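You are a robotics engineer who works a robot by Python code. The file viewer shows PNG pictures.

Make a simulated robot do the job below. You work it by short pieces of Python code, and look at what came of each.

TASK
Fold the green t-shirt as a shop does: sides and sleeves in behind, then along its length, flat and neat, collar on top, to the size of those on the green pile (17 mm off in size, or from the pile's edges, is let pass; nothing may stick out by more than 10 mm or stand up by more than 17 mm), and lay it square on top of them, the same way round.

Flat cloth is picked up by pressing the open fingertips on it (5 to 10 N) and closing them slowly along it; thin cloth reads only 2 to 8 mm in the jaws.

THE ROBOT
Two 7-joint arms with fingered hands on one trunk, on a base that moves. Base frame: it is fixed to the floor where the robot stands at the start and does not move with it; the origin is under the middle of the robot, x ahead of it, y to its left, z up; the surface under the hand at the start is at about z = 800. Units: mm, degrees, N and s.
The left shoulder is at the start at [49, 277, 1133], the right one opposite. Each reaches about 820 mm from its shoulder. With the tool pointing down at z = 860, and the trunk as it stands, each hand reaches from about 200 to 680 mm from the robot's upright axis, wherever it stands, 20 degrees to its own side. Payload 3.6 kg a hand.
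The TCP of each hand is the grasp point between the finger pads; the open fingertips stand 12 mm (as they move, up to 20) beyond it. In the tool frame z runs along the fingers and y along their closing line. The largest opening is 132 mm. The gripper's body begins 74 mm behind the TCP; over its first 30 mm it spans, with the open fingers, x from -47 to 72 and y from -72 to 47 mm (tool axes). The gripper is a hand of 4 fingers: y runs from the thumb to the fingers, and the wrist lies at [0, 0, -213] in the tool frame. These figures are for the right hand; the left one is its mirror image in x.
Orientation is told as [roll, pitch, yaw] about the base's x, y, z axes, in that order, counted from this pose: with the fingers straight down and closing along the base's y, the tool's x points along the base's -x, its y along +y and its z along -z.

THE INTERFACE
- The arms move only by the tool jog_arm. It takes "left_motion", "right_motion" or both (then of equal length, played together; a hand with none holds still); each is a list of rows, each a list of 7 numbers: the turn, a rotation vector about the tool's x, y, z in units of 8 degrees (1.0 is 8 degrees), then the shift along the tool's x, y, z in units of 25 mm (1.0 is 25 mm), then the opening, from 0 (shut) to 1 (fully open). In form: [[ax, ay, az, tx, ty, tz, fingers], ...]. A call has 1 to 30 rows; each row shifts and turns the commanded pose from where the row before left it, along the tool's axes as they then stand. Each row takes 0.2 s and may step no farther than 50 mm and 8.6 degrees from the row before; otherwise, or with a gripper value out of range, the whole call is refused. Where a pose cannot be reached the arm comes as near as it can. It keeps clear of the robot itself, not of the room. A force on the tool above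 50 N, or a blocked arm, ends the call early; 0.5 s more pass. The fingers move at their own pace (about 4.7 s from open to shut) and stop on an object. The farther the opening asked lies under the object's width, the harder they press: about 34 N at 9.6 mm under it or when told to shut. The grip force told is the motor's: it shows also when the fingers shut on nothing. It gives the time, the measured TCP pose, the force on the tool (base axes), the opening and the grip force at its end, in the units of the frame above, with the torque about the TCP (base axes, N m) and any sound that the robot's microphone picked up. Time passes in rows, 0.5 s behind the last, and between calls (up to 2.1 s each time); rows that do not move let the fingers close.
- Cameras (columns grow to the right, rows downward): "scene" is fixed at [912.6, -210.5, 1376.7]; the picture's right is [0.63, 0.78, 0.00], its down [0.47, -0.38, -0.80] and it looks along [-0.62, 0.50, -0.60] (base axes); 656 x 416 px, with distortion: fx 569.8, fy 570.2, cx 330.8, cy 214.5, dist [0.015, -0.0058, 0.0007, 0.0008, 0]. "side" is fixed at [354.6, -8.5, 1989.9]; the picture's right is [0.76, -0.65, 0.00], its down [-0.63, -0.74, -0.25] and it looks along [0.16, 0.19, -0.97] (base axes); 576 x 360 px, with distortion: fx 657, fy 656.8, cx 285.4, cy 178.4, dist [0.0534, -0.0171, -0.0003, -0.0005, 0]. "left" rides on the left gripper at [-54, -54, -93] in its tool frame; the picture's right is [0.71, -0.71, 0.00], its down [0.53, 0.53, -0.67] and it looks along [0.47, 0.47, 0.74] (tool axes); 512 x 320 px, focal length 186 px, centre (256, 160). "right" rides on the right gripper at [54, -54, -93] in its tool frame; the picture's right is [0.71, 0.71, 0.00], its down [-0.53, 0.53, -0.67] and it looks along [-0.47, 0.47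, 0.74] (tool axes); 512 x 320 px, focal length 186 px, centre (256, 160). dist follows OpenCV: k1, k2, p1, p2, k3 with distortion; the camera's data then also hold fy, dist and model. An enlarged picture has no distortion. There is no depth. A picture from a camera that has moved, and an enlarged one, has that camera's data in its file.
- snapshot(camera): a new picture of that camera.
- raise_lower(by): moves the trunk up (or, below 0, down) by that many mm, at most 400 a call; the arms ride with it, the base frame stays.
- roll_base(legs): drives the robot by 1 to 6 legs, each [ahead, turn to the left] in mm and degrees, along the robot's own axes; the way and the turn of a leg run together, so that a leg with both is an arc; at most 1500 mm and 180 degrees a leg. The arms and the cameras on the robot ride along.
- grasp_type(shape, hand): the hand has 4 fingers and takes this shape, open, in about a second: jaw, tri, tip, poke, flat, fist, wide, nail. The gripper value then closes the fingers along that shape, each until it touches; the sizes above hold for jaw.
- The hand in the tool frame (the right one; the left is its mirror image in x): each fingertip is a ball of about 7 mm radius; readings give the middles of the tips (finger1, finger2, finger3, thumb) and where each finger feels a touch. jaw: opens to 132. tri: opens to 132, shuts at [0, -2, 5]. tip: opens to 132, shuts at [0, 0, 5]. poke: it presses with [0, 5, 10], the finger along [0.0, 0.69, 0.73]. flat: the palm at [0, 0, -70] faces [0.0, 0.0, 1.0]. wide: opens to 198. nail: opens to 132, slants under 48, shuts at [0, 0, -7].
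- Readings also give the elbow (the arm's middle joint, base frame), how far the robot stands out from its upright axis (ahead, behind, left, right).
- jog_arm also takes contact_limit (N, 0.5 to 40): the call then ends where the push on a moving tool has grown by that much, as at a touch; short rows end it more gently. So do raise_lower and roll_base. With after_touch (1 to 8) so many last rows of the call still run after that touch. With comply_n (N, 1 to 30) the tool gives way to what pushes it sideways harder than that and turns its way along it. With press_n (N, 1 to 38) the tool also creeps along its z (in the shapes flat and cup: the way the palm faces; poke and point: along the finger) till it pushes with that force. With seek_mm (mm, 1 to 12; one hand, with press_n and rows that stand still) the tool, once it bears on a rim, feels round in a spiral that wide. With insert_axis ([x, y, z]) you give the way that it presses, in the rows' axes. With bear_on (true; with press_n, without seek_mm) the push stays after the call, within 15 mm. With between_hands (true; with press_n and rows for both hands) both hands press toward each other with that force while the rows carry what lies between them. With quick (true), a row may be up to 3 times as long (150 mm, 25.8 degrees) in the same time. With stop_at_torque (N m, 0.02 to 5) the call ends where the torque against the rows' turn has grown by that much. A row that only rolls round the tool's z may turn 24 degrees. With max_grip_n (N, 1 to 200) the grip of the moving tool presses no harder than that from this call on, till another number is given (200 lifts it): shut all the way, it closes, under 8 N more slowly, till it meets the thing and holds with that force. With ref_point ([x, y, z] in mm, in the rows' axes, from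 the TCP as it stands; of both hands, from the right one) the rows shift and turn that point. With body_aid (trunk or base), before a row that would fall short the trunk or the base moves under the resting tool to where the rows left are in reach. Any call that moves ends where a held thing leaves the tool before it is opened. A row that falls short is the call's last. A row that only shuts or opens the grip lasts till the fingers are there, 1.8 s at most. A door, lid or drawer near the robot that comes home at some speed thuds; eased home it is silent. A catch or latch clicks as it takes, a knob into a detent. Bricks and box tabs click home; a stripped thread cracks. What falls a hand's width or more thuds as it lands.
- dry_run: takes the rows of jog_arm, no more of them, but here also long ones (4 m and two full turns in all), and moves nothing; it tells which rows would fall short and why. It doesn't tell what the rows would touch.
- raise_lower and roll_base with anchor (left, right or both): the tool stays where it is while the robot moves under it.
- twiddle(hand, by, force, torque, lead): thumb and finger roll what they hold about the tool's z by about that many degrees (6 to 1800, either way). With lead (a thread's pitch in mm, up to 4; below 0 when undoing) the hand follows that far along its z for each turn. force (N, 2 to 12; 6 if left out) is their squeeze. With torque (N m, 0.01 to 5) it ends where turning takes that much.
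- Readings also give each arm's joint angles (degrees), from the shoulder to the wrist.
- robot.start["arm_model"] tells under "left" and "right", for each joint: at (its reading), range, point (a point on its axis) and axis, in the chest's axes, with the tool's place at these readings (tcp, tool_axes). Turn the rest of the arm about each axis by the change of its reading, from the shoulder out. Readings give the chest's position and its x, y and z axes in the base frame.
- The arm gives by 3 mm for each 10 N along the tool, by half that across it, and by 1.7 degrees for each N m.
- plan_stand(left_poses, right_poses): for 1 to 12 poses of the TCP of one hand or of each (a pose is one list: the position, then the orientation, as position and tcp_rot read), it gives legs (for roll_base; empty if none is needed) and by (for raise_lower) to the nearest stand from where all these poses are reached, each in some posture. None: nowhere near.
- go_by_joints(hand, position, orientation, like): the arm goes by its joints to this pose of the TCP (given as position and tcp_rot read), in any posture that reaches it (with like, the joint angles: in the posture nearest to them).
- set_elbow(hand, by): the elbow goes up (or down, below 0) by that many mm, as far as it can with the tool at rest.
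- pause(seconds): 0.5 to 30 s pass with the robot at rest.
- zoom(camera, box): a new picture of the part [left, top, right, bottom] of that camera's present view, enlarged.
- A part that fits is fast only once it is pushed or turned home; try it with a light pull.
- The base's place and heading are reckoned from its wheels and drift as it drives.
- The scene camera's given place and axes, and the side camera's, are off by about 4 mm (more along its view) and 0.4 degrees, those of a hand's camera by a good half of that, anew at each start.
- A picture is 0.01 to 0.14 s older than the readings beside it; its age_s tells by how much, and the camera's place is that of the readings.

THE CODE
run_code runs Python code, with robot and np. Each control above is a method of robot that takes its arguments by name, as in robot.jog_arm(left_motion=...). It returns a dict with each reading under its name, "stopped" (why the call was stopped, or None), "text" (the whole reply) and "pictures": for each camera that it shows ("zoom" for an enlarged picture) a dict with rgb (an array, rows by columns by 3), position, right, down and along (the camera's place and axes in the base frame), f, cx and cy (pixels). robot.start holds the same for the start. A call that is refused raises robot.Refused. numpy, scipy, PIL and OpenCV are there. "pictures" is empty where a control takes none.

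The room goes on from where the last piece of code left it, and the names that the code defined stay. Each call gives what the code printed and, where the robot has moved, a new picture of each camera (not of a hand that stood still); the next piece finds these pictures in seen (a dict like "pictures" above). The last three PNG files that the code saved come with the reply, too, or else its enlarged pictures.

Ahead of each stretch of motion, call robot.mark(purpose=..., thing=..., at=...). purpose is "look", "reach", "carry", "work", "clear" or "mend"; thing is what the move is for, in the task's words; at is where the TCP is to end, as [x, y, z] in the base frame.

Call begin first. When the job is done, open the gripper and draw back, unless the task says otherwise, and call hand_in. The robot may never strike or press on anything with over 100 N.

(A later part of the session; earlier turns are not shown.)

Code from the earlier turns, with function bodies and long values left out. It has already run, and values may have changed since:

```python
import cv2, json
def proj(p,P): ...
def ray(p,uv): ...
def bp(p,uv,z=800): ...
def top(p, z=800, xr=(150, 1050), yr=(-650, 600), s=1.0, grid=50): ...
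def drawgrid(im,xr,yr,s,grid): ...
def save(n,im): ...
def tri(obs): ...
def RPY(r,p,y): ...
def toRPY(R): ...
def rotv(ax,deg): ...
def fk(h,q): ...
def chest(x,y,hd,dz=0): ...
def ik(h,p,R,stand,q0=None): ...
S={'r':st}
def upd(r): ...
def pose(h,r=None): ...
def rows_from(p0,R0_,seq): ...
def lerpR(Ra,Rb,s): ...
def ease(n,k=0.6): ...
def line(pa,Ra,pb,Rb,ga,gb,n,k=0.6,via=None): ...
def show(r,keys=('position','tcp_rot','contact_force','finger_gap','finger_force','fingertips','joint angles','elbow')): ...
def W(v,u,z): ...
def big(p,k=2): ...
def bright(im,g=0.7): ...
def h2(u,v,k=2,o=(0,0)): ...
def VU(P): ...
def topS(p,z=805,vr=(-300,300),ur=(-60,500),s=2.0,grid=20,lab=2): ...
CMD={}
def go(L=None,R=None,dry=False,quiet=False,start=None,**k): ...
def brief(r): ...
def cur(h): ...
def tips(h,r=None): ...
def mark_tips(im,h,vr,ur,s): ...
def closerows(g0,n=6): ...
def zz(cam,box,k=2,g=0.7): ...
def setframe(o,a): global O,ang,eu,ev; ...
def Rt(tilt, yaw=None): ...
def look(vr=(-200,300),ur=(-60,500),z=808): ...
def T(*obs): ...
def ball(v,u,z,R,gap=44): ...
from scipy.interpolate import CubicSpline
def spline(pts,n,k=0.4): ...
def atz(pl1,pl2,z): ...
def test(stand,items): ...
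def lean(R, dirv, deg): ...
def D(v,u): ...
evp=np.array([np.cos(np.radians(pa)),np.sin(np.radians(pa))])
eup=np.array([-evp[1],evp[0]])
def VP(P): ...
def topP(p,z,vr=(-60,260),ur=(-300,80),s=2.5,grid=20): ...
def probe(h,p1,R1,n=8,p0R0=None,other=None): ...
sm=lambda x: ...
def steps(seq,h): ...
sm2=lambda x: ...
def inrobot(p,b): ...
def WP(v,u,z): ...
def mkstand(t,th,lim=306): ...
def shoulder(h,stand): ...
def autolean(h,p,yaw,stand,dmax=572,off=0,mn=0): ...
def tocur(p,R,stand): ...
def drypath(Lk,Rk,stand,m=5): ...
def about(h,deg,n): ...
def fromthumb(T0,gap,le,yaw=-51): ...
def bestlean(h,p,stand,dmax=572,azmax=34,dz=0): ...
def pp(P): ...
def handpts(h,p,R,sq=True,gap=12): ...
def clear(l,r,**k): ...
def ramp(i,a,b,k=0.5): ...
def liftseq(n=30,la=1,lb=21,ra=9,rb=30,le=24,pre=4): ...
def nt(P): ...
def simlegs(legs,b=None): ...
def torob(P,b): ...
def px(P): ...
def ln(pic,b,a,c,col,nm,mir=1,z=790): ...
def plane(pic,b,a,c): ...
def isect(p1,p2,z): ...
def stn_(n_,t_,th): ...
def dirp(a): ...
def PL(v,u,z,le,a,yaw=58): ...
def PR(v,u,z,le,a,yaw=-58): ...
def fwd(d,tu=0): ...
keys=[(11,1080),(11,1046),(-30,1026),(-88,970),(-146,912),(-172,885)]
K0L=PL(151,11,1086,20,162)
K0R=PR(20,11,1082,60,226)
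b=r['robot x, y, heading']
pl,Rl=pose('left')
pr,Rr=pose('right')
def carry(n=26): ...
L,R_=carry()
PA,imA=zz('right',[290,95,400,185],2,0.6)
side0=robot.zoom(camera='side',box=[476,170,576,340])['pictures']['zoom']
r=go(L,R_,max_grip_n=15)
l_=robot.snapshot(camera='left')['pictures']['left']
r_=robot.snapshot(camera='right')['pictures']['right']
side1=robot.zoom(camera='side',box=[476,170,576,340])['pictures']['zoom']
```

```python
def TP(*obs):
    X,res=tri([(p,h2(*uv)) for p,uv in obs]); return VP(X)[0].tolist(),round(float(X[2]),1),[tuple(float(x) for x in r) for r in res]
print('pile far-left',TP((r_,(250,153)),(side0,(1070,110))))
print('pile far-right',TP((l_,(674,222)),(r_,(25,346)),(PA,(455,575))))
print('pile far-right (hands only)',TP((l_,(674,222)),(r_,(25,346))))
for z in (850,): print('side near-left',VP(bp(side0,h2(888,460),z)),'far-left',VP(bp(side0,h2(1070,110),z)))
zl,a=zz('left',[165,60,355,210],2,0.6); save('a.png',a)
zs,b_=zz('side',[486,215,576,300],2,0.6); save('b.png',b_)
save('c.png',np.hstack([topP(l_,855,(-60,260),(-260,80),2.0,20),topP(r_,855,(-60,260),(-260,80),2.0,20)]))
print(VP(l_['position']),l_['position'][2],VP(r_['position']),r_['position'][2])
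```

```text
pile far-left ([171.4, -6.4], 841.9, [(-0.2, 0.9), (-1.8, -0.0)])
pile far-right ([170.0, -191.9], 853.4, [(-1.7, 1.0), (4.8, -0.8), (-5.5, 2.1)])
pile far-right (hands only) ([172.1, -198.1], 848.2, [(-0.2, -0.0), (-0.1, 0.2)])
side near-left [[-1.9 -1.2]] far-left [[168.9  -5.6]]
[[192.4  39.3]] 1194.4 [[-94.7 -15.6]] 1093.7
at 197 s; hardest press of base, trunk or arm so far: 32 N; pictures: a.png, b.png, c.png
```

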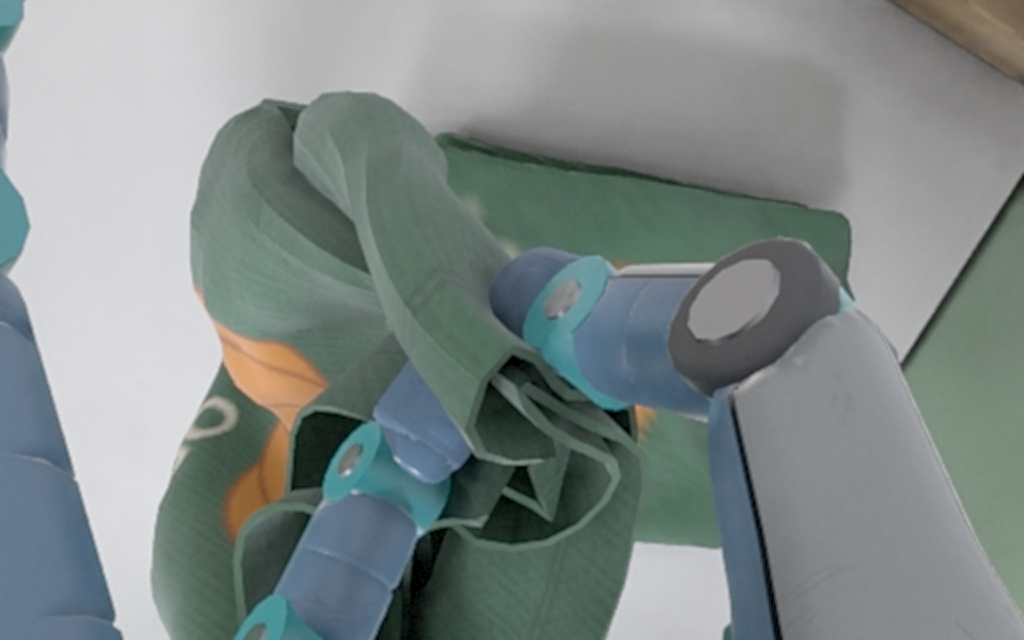

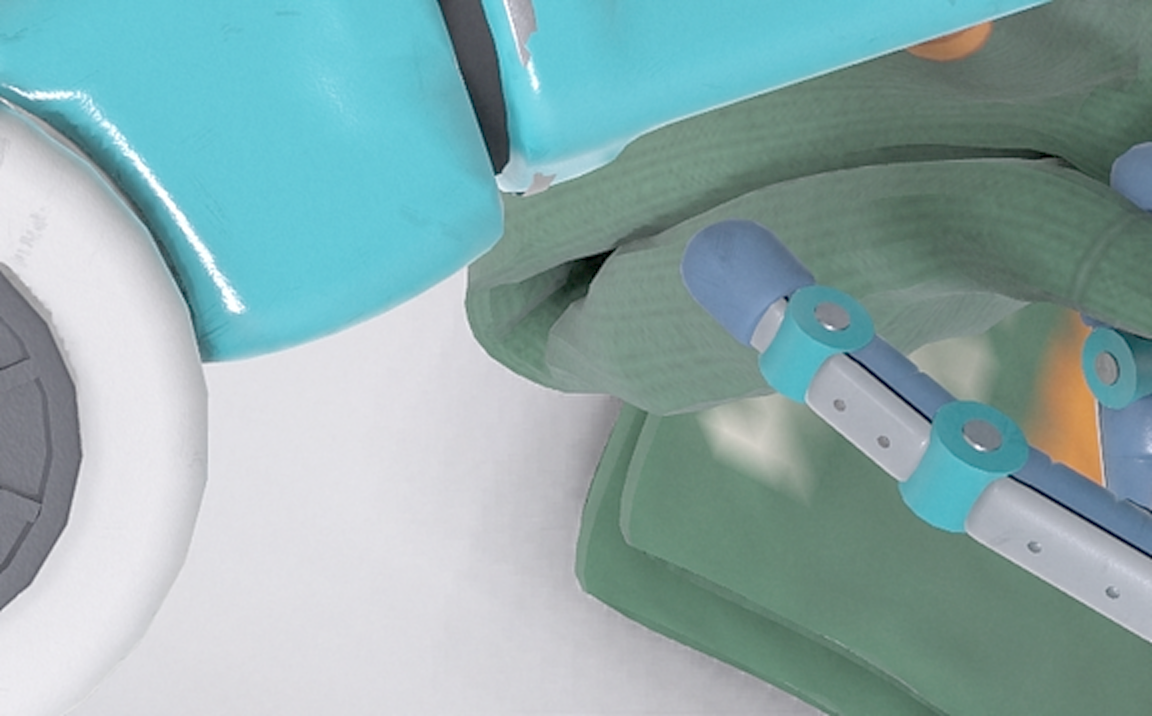

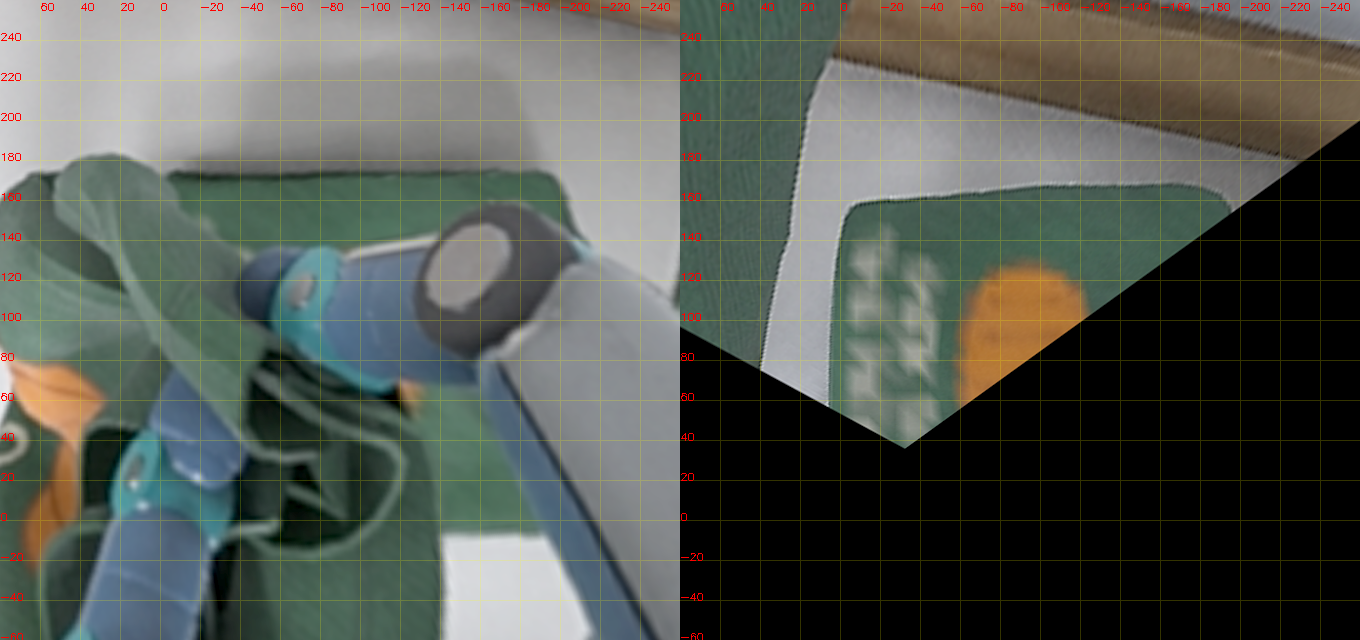

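```python
for z in (890,900,915,930):
    print(z,'near apex',VP(bp(zs,h2(478,325),z)),'near hem-side',VP(bp(zs,h2(560,388),z)),'far apex',VP(bp(zl,h2(268,101),z)))
print('side cam',VP(zs['position']),zs['position'][2])
zr,c=zz('right',[60,0,300,170],2,0.6); save('a.png',c)
# where the side camera sees the right hand's known points, to check its offset against the odometry
im=b_.copy()
for t in tips('right'):
    u=np.ravel(proj(zs,t)); cv2.circle(im,(int(u[0]*2),int(u[1]*2)),45,(255,0,0),2)
for z in np.arange(900,1081,30):
    for (v,u,col) in ((-5,11,(255,255,0)),(-5,41,(0,255,255))):
        q=np.ravel(proj(zs,WP(v,u,z))); cv2.circle(im,(int(q[0]*2),int(q[1]*2)),4,col,-1); cv2.putText(im,str(z),(int(q[0]*2),int(q[1]*2)),0,0.5,col,1)
save('b.png',im)
```

```text
890 near apex [[11.6 52.2]] near hem-side [[ 8.3 32.7]] far apex [[175.   60.2]]
900 near apex [[ 8.7 54.3]] near hem-side [[ 5.5 35.1]] far apex [[175.5  59.5]]
915 near apex [[ 4.5 57.5]] near hem-side [[ 1.3 38.5]] far apex [[176.4  58.5]]
930 near apex [[ 0.2 60.7]] near hem-side [[-2.9 42. ]] far apex [[177.2  57.5]]
side cam [[-300.4  288.3]] 1989.9
at 197 s; hardest press of base, trunk or arm so far: 32 N; pictures: a.png, b.png
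```

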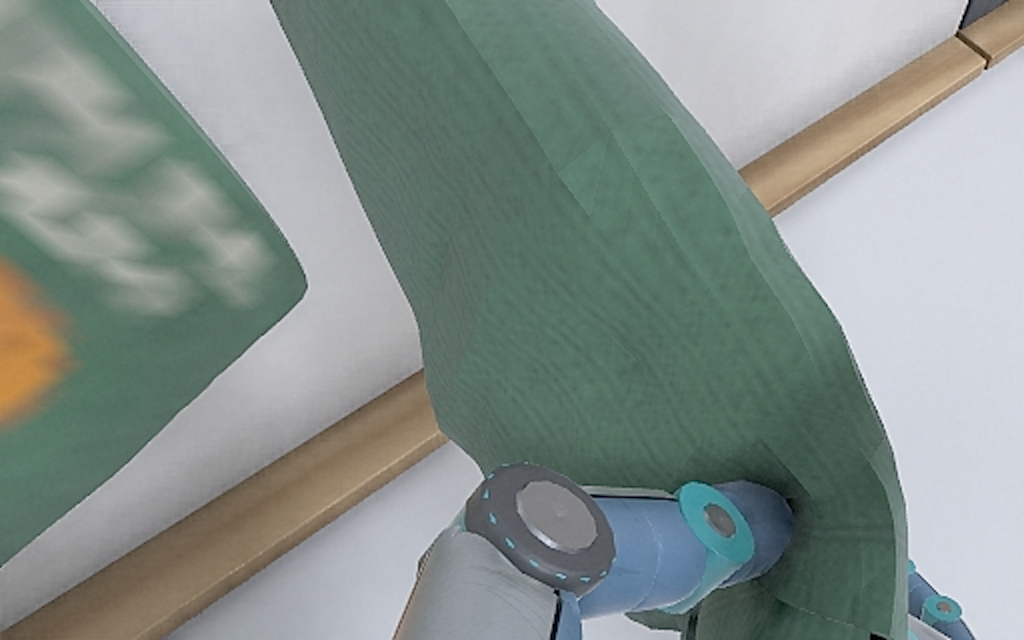

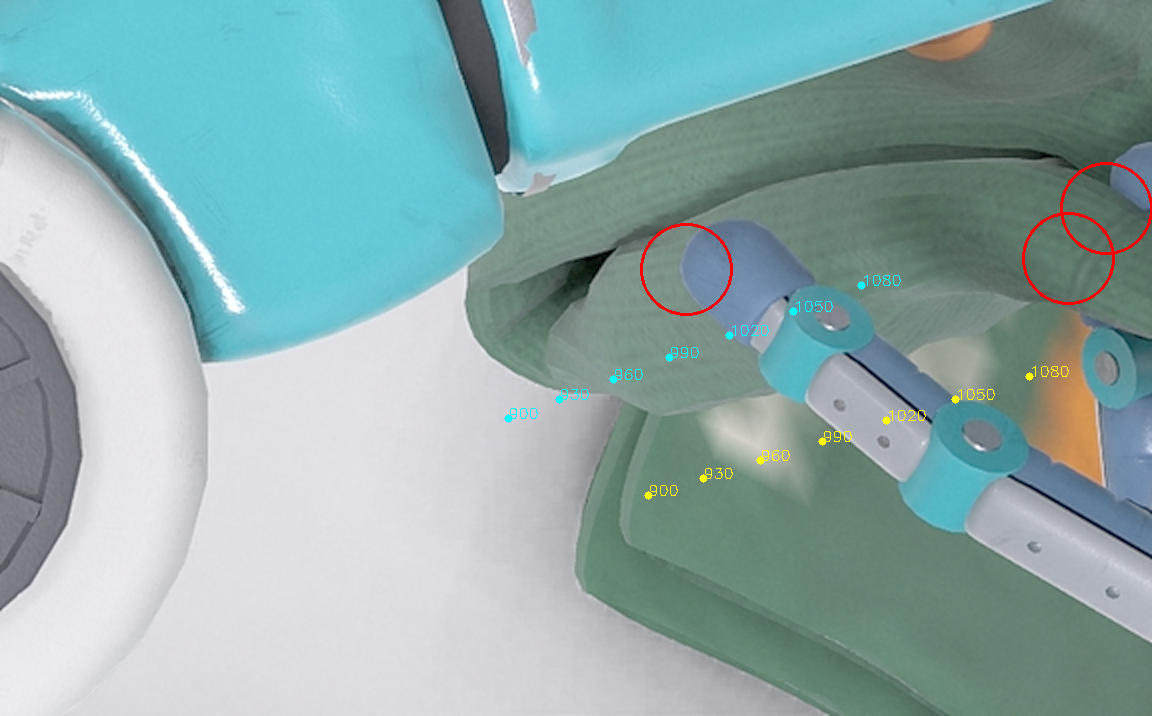

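```python
CMD['left']=CMD['right']=None
pl,Rl=pose('left'); pr,Rr=pose('right')
K1L=PL(145,-37,1039,20,160); K1R=PR(14,-37,1035,56,222)
L=line(pl,Rl,*K1L,0,0,12,k=0.9,via=WP(145,-36,1078)); R_=line(pr,Rr,*K1R,0,0,12,k=0.9,via=WP(14,-36,1074))
print(steps(L,'left'),steps(R_,'right'),min(clear(a,c) for a,c in zip(L,R_)))
d=robot.dry_run(left_motion=rows_from(pl,Rl,L),right_motion=rows_from(pr,Rr,R_)); print(d['text'][:60])
if d['text'].startswith('every row'):
    robot.mark(purpose='carry',thing='folded green t-shirt onto the green pile',at=[float(x) for x in K1R[0]])
    r=go(L,R_,max_grip_n=15)
    zl,a=zz('left',[145,40,375,210],2,0.6); save('a.png',a)
    zs,b_=zz('side',[486,190,576,310],2,0.6); save('b.png',b_)
    zr,c=zz('right',[0,0,300,200],2,0.6); save('c.png',c)
```

```text
(np.float64(0.0), np.float64(8.6)) (np.float64(0.7), np.float64(8.7)) 31.0
every row is in reach
left fingertips at the last pose, as n
t 199.4 stopped None base [208.7, -423.8, 1.0] chest z 1115.8
left [883.0, -166.6, 1038.7] vu [ 328.6 -149.1] [-19.5, -4.5, 78.4] F [-0.3, -0.3, -0.3] gap 9.1 grip 14.5 q [100.5, 42.0, -83.5, 50.7, -84.9, 76.8, 16.5]
right [759.7, -210.3, 1034.8] vu [ 202.5 -184.1] [55.9, 8.3, -33.7] F [0.8, 0.3, -0.4] gap 13.9 grip 14.9 q [93.7, 13.0, -68.9, 68.2, 71.9, -39.1, 29.9]
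{'hardest press of base, trunk or arm so far': '32 N', 'stops so far': 1}
at 200 s; hardest press of base, trunk or arm so far: 32 N; pictures: scene, right, left, side, a.png, b.png, c.png
```

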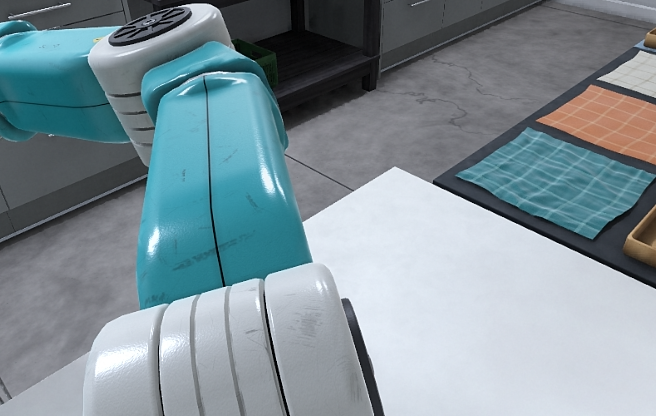

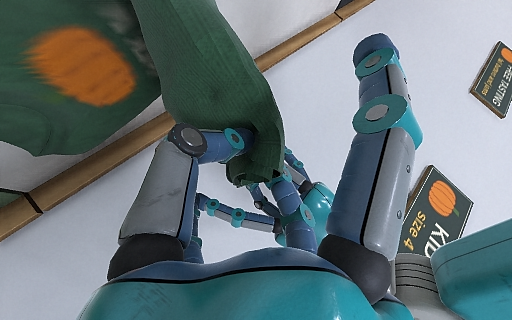

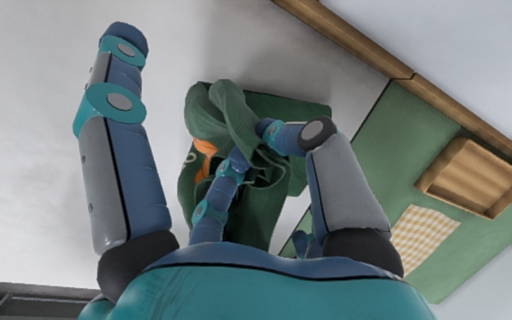

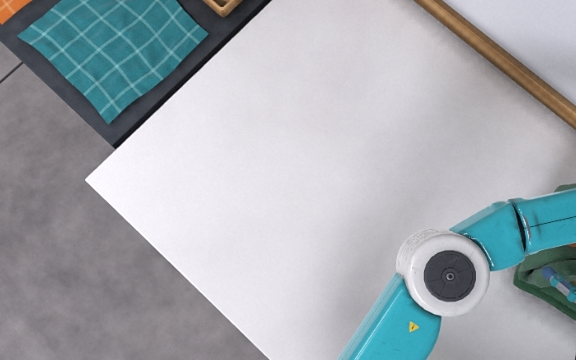

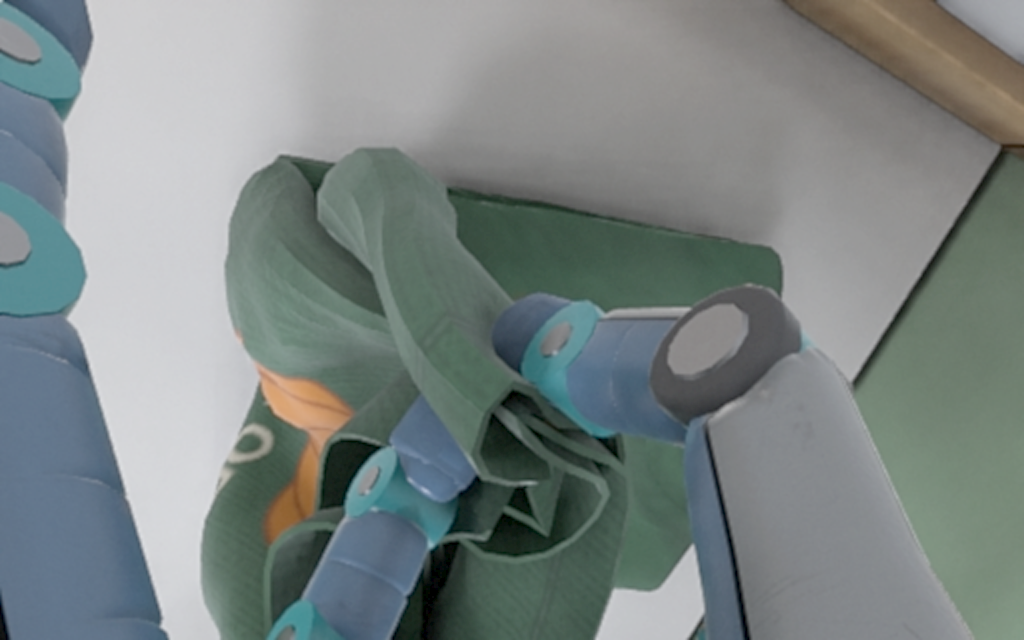

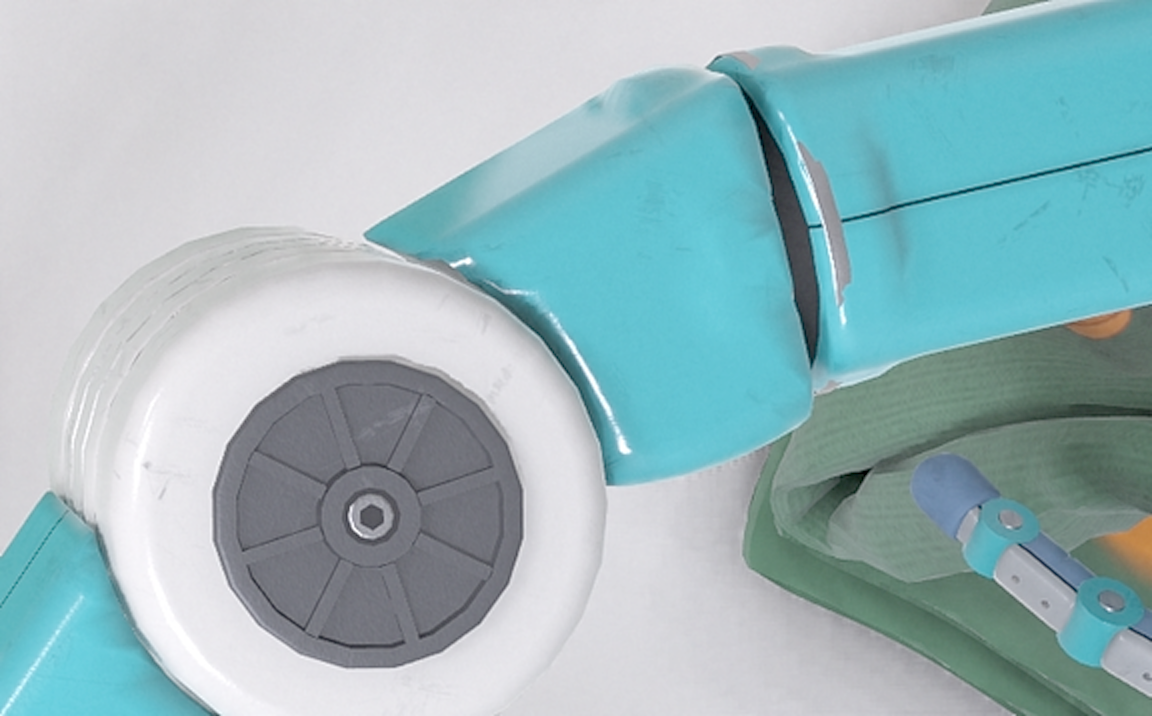

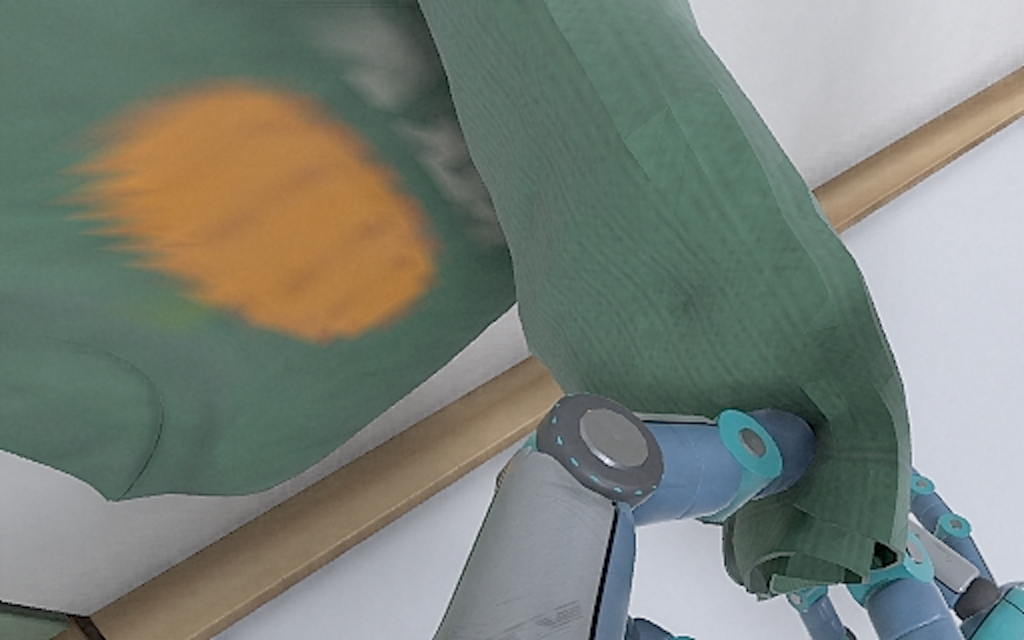

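```python
for z in (850,860,870):
    print(z,'near apex',VP(bp(zs,h2(778,512),z)),'far apex',VP(bp(zl,h2(282,157),z)),'pile near-left',VP(bp(side0,h2(886,458),z)))
print('far edge of pile',VP(bp(zl,h2(460,190),845)),VP(bp(zl,h2(760,243),845)),VP(bp(zl,h2(782,265),845)))
print('far neck',TP((zr,(115,498)),(PA,(368,541))))
print('far corner',TP((zr,(265,488)),(zl,(776,252))))
save('a.png',topP(zr,852,(0,220),(-260,40),3,20))
```

```text
850 near apex [[3.2 1.2]] far apex [[170.3  17.5]] pile near-left [[-1.6 -0.1]]
860 near apex [[0.6 3.7]] far apex [[170.8  16.6]] pile near-left [[-4.2  2.4]]
870 near apex [[-2.1  6.2]] far apex [[171.3  15.7]] pile near-left [[-6.9  4.9]]
far edge of pile [[171.2 -52.1]] [[ 174.7 -191.5]] [[ 167.3 -206.1]]
far neck ([121.8, -209.3], 853.5, [(1.1, 1.3), (-0.0, -1.3)])
far corner ([172.6, -195.9], 847.7, [(-1.3, 2.8), (-3.0, -0.7)])
at 200 s; hardest press of base, trunk or arm so far: 32 N; pictures: a.png
```

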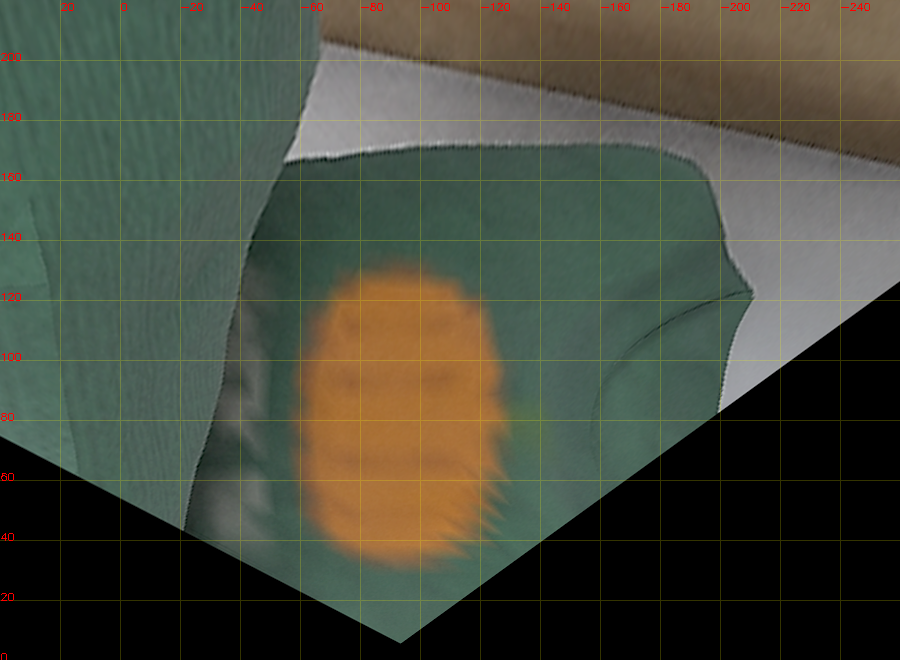

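```python
CMD['left']=CMD['right']=None
b=S['r']['robot x, y, heading']
pl,Rl=pose('left'); pr,Rr=pose('right')
print(bestlean('left',WP(147,-108,984),b),bestlean('left',WP(146,-170,893),b),bestlean('left',WP(152,-180,888),b))
n=16
Lp=[pl,WP(145,-49,1035),WP(145.5,-74,1015),WP(147,-107,984)]; Rp=[pr,WP(14,-40,1030),WP(15,-66,1011),WP(17,-100,980)]
tt=np.array([0,0.3,0.62,1]); ss=ease(n,0.6)
cl_=CubicSpline(tt,np.array(Lp),bc_type='natural')(ss); cr_=CubicSpline(tt,np.array(Rp),bc_type='natural')(ss)
K2L=PL(147,-107,984,26,153); K2R=PR(17,-100,980,50,214)
L=[(p,lerpR(Rl,K2L[1],s),0) for p,s in zip(cl_,ss)]; R_=[(p,lerpR(Rr,K2R[1],s),0) for p,s in zip(cr_,ss)]
print(steps(L,'left'),steps(R_,'right'),min(clear(a,c) for a,c in zip(L,R_)))
d=robot.dry_run(left_motion=rows_from(pl,Rl,L),right_motion=rows_from(pr,Rr,R_)); print(d['text'][:60])
if d['text'].startswith('every row'):
    robot.mark(purpose='carry',thing='folded green t-shirt onto the green pile',at=[float(x) for x in K2R[0]])
    r=go(L,R_,max_grip_n=15)
    zl,a=zz('left',[115,20,375,210],2,0.6); save('a.png',a)
    zs,b_=zz('side',[486,190,576,310],2,0.6); save('b.png',b_)
    zr,c=zz('right',[0,0,340,220],2,0.6); save('c.png',c)
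```

```text
(np.float64(25.0), 153) (np.float64(35.0), 148) (np.float64(39.0), 147)
(np.float64(0.6), np.float64(9.5)) (np.float64(0.8), np.float64(9.9)) 29.4
every row is in reach
left fingertips at the last pose, as n
t 203.5 stopped None base [208.7, -423.8, 1.0] chest z 1117.0
left [907.8, -231.7, 984.4] vu [ 348.8 -215.8] [-26.2, -2.2, 77.7] F [-0.3, 0.5, -0.5] gap 9.1 grip 15.3 q [96.1, 34.9, -83.9, 50.3, -89.5, 64.7, 23.0]
right [783.0, -269.0, 979.8] vu [ 221.7 -244.3] [49.8, 1.4, -38.1] F [0.8, 0.2, -0.1] gap 13.9 grip 15.0 q [91.0, 18.2, -74.6, 72.9, 66.4, -42.3, 32.8]
{'hardest press of base, trunk or arm so far': '32 N', 'stops so far': 1}
at 204 s; hardest press of base, trunk or arm so far: 32 N; pictures: scene, right, left, side, a.png, b.png, c.png
```

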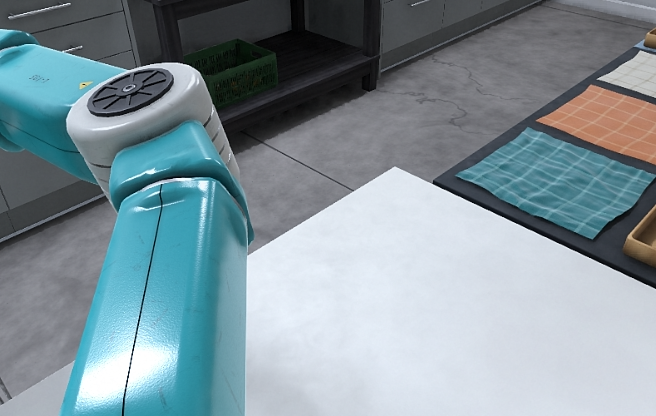

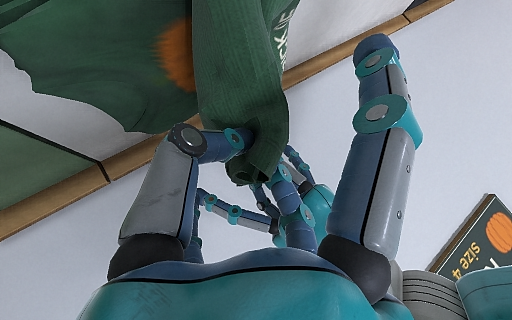

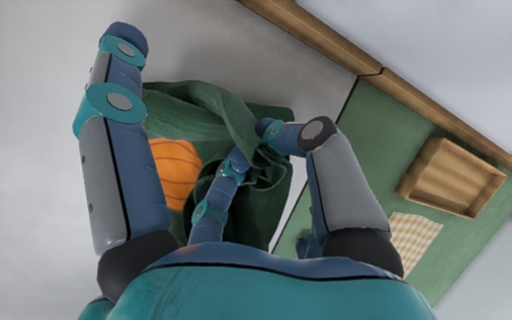

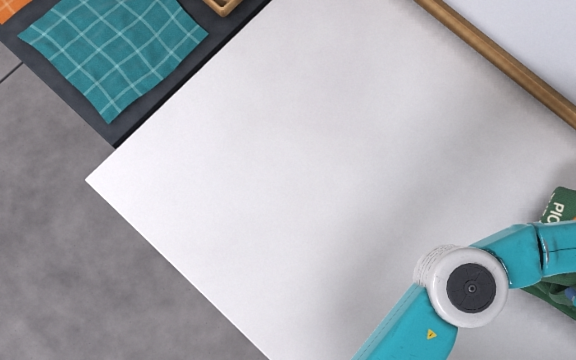

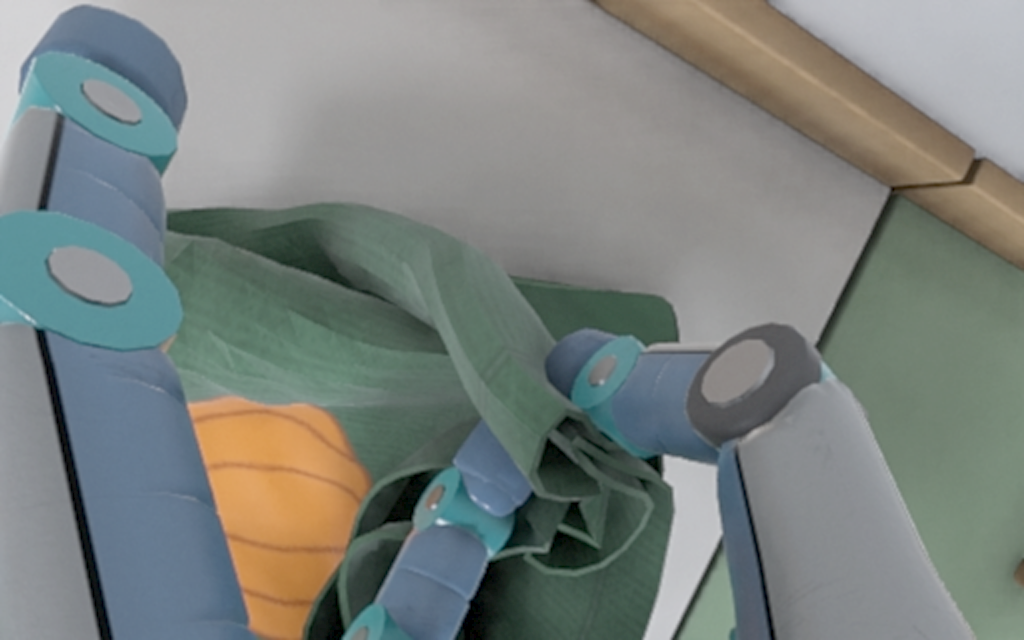

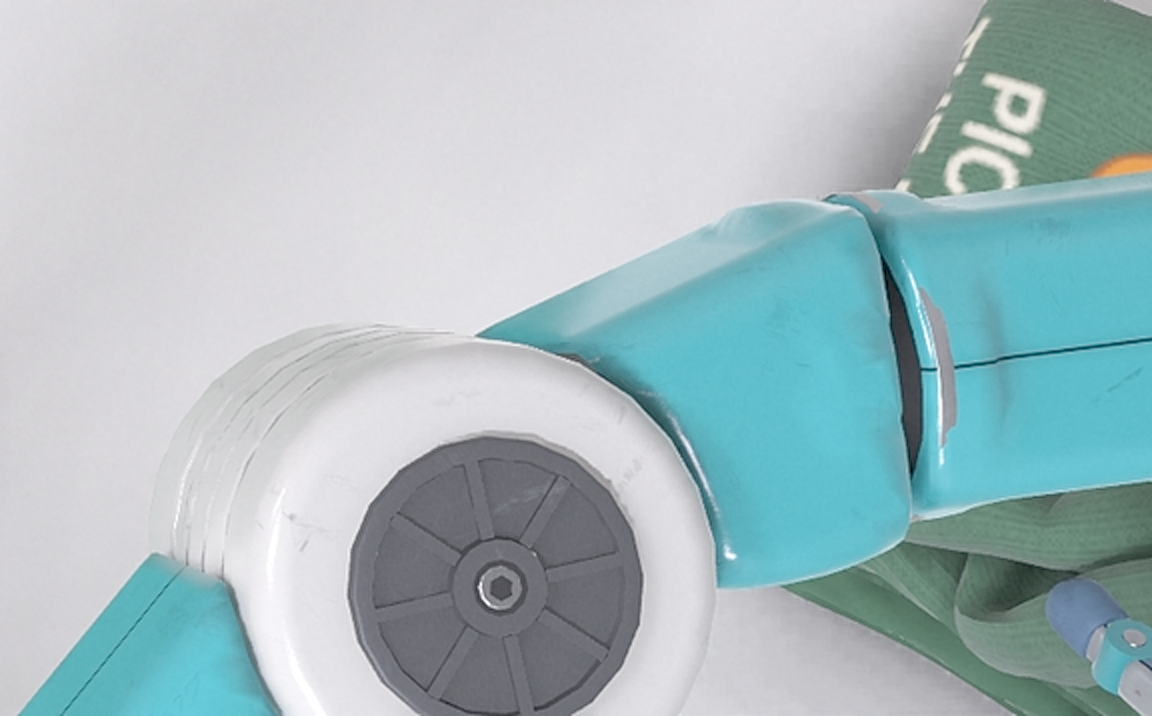

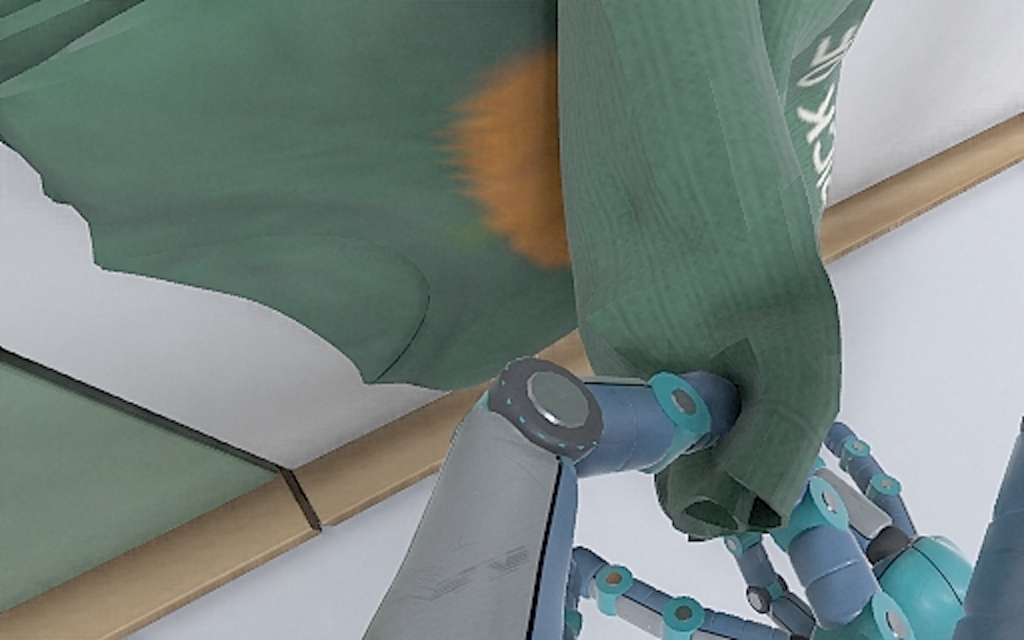

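```python
zs2=robot.zoom(camera='side',box=[476,170,576,340])['pictures']['zoom']
vr=(-60,240);ur=(-140,80);s=3
a=topP(zs2,868,vr,ur,s,20); c=topP(side0,848,vr,ur,s,20)
save('a.png',np.hstack([a,c]))
l_=robot.snapshot(camera='left')['pictures']['left']
save('b.png',topP(zl,865,(0,260),(-260,80),3,20))
save('c.png',topP(zr,850,(-60,220),(-260,40),3,20))
print(VP(l_['position']),l_['position'][2])
```

```text
[[179.6 -68.5]] 1093.2
at 204 s; hardest press of base, trunk or arm so far: 32 N; pictures: a.png, b.png, c.png
```

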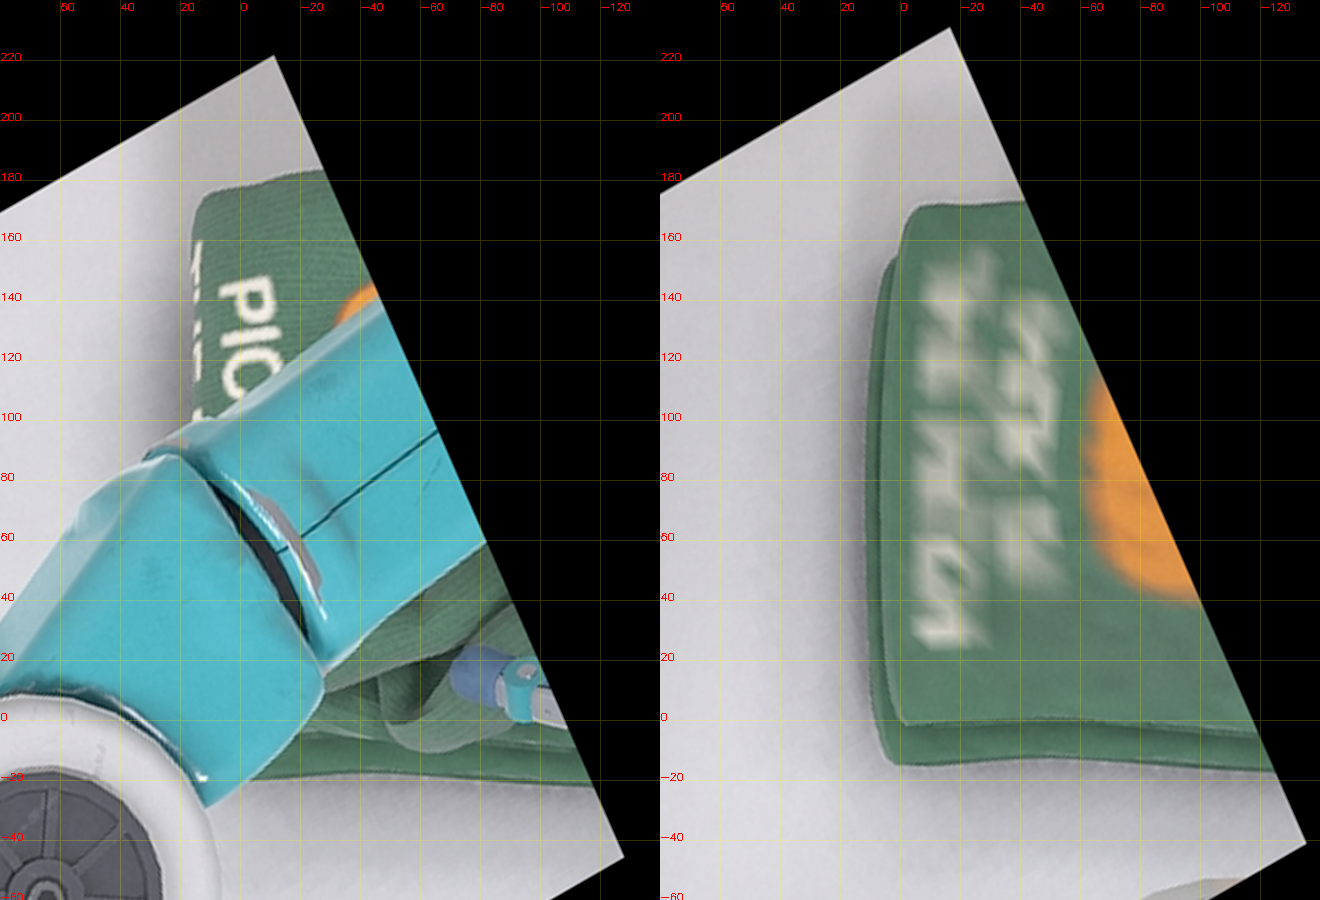

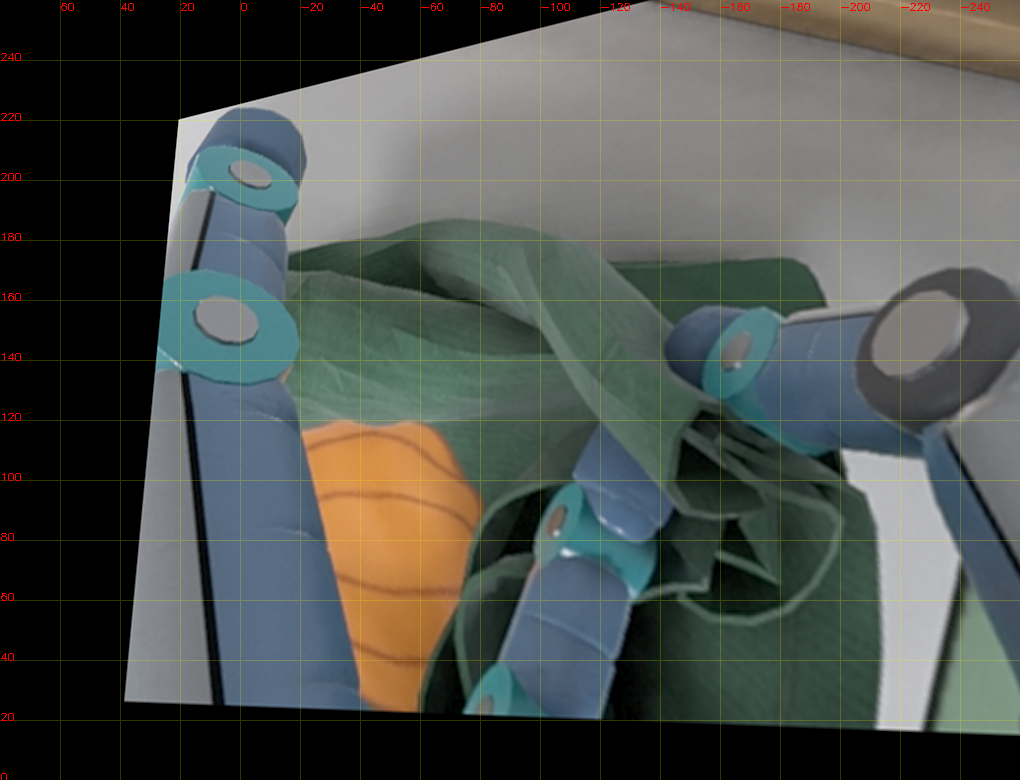

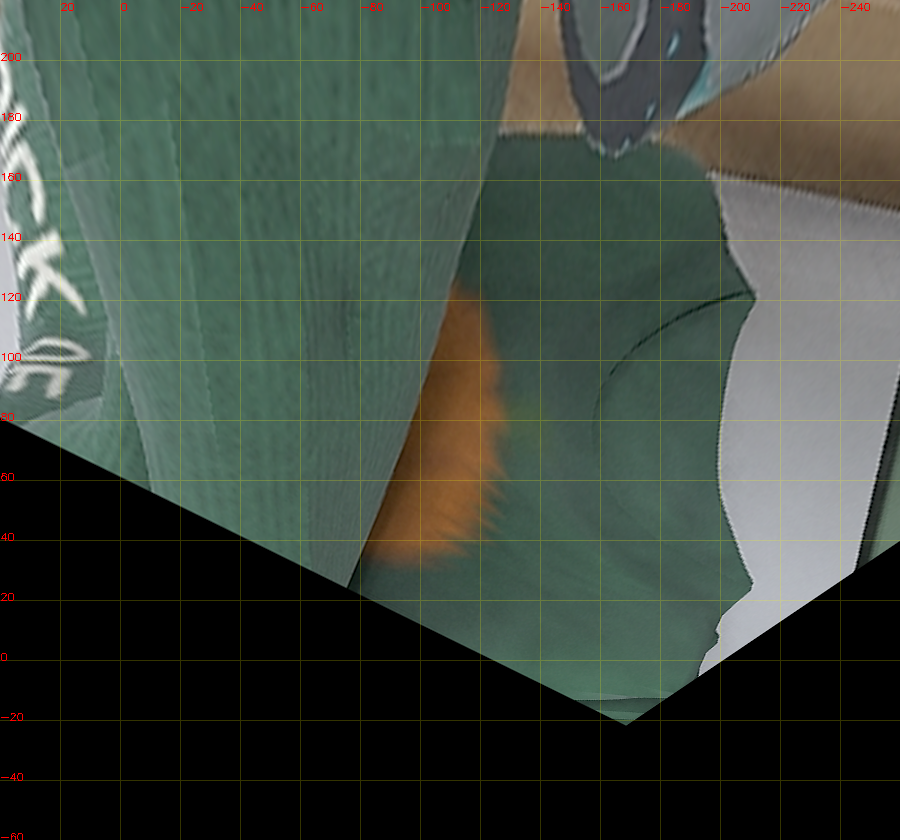

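```python
CMD['left']=CMD['right']=None
pl,Rl=pose('left'); pr,Rr=pose('right')
K3L=PL(141,-171,893,34,148); K3R=PR(15,-172,879,50,210)
L=line(pl,Rl,*K3L,0,0,16,k=0.8,via=WP(145,-150,941)); R_=line(pr,Rr,*K3R,0,0,16,k=0.8,via=WP(16,-147,934))
print(steps(L,'left'),steps(R_,'right'),[int(clear(a,c)) for a,c in zip(L,R_)])
print([int(np.linalg.norm(p-213*R[:,2]-shoulder('left',b))) for p,R,_ in L])
for h,K in (('left',K3L),('right',K3R)):
    P,rad=handpts(h,*K); i=np.argsort(P[:,2]-rad)[:5]; print(h,[(VP(P[j])[0].tolist(),int(P[j,2]-rad[j])) for j in i])
d=robot.dry_run(left_motion=rows_from(pl,Rl,L),right_motion=rows_from(pr,Rr,R_)); print(d['text'][:60])
if d['text'].startswith('every row'):
    robot.mark(purpose='carry',thing='folded green t-shirt onto the green pile',at=[float(x) for x in K3R[0]])
    r=go(L,R_,max_grip_n=15)
    l_=robot.snapshot(camera='left')['pictures']['left']; r_=robot.snapshot(camera='right')['pictures']['right']
    save('a.png',np.vstack([bright(big(l_,2),0.6),bright(big(r_,2),0.6)]))
    zs2=robot.zoom(camera='side',box=[476,170,576,340])['pictures']['zoom']
    save('b.png',np.hstack([topP(zs2,868,vr,ur,s,20),topP(side0,848,vr,ur,s,20)]))
```

```text
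(np.float64(0.7), np.float64(10.2)) (np.float64(0.3), np.float64(11.2)) [29, 29, 29, 29, 29, 29, 29, 29, 29, 29, 29, 29, 29, 29, 29, 29]
[565, 565, 566, 566, 566, 566, 567, 567, 568, 568, 568, 569, 569, 569, 569, 569]
left [([135.7, -167.7], 877), ([129.2, -163.6], 878), ([122.6, -159.5], 879), ([116.1, -155.4], 880), ([116.1, -155.4], 880)]
right [([-38.5, -204.9], 854), ([-38.5, -204.9], 854), ([-28.4, -198.8], 855), ([-18.4, -192.6], 856), ([-8.3, -186.5], 858)]
every row is in reach
left fingertips at the last pose, as n
t 207.3 stopped None base [208.7, -423.8, 1.0] chest z 1114.4
left [923.8, -294.4, 893.4] vu [ 360.4 -279.4] [-33.7, 0.3, 77.6] F [0.0, 0.3, 0.0] gap 9.1 grip 15.2 q [89.1, 26.0, -86.9, 47.7, -98.3, 49.0, 32.8]
right [805.5, -336.7, 879.6] vu [ 239.4 -313.4] [50.1, -1.3, -38.9] F [0.4, 0.1, 0.2] gap 13.9 grip 14.8 q [80.4, 23.8, -79.8, 75.5, 56.3, -33.7, 33.1]
{'hardest press of base, trunk or arm so far': '32 N', 'stops so far': 1}
at 207 s; hardest press of base, trunk or arm so far: 32 N; pictures: scene, right, left, side, a.png, b.png
```

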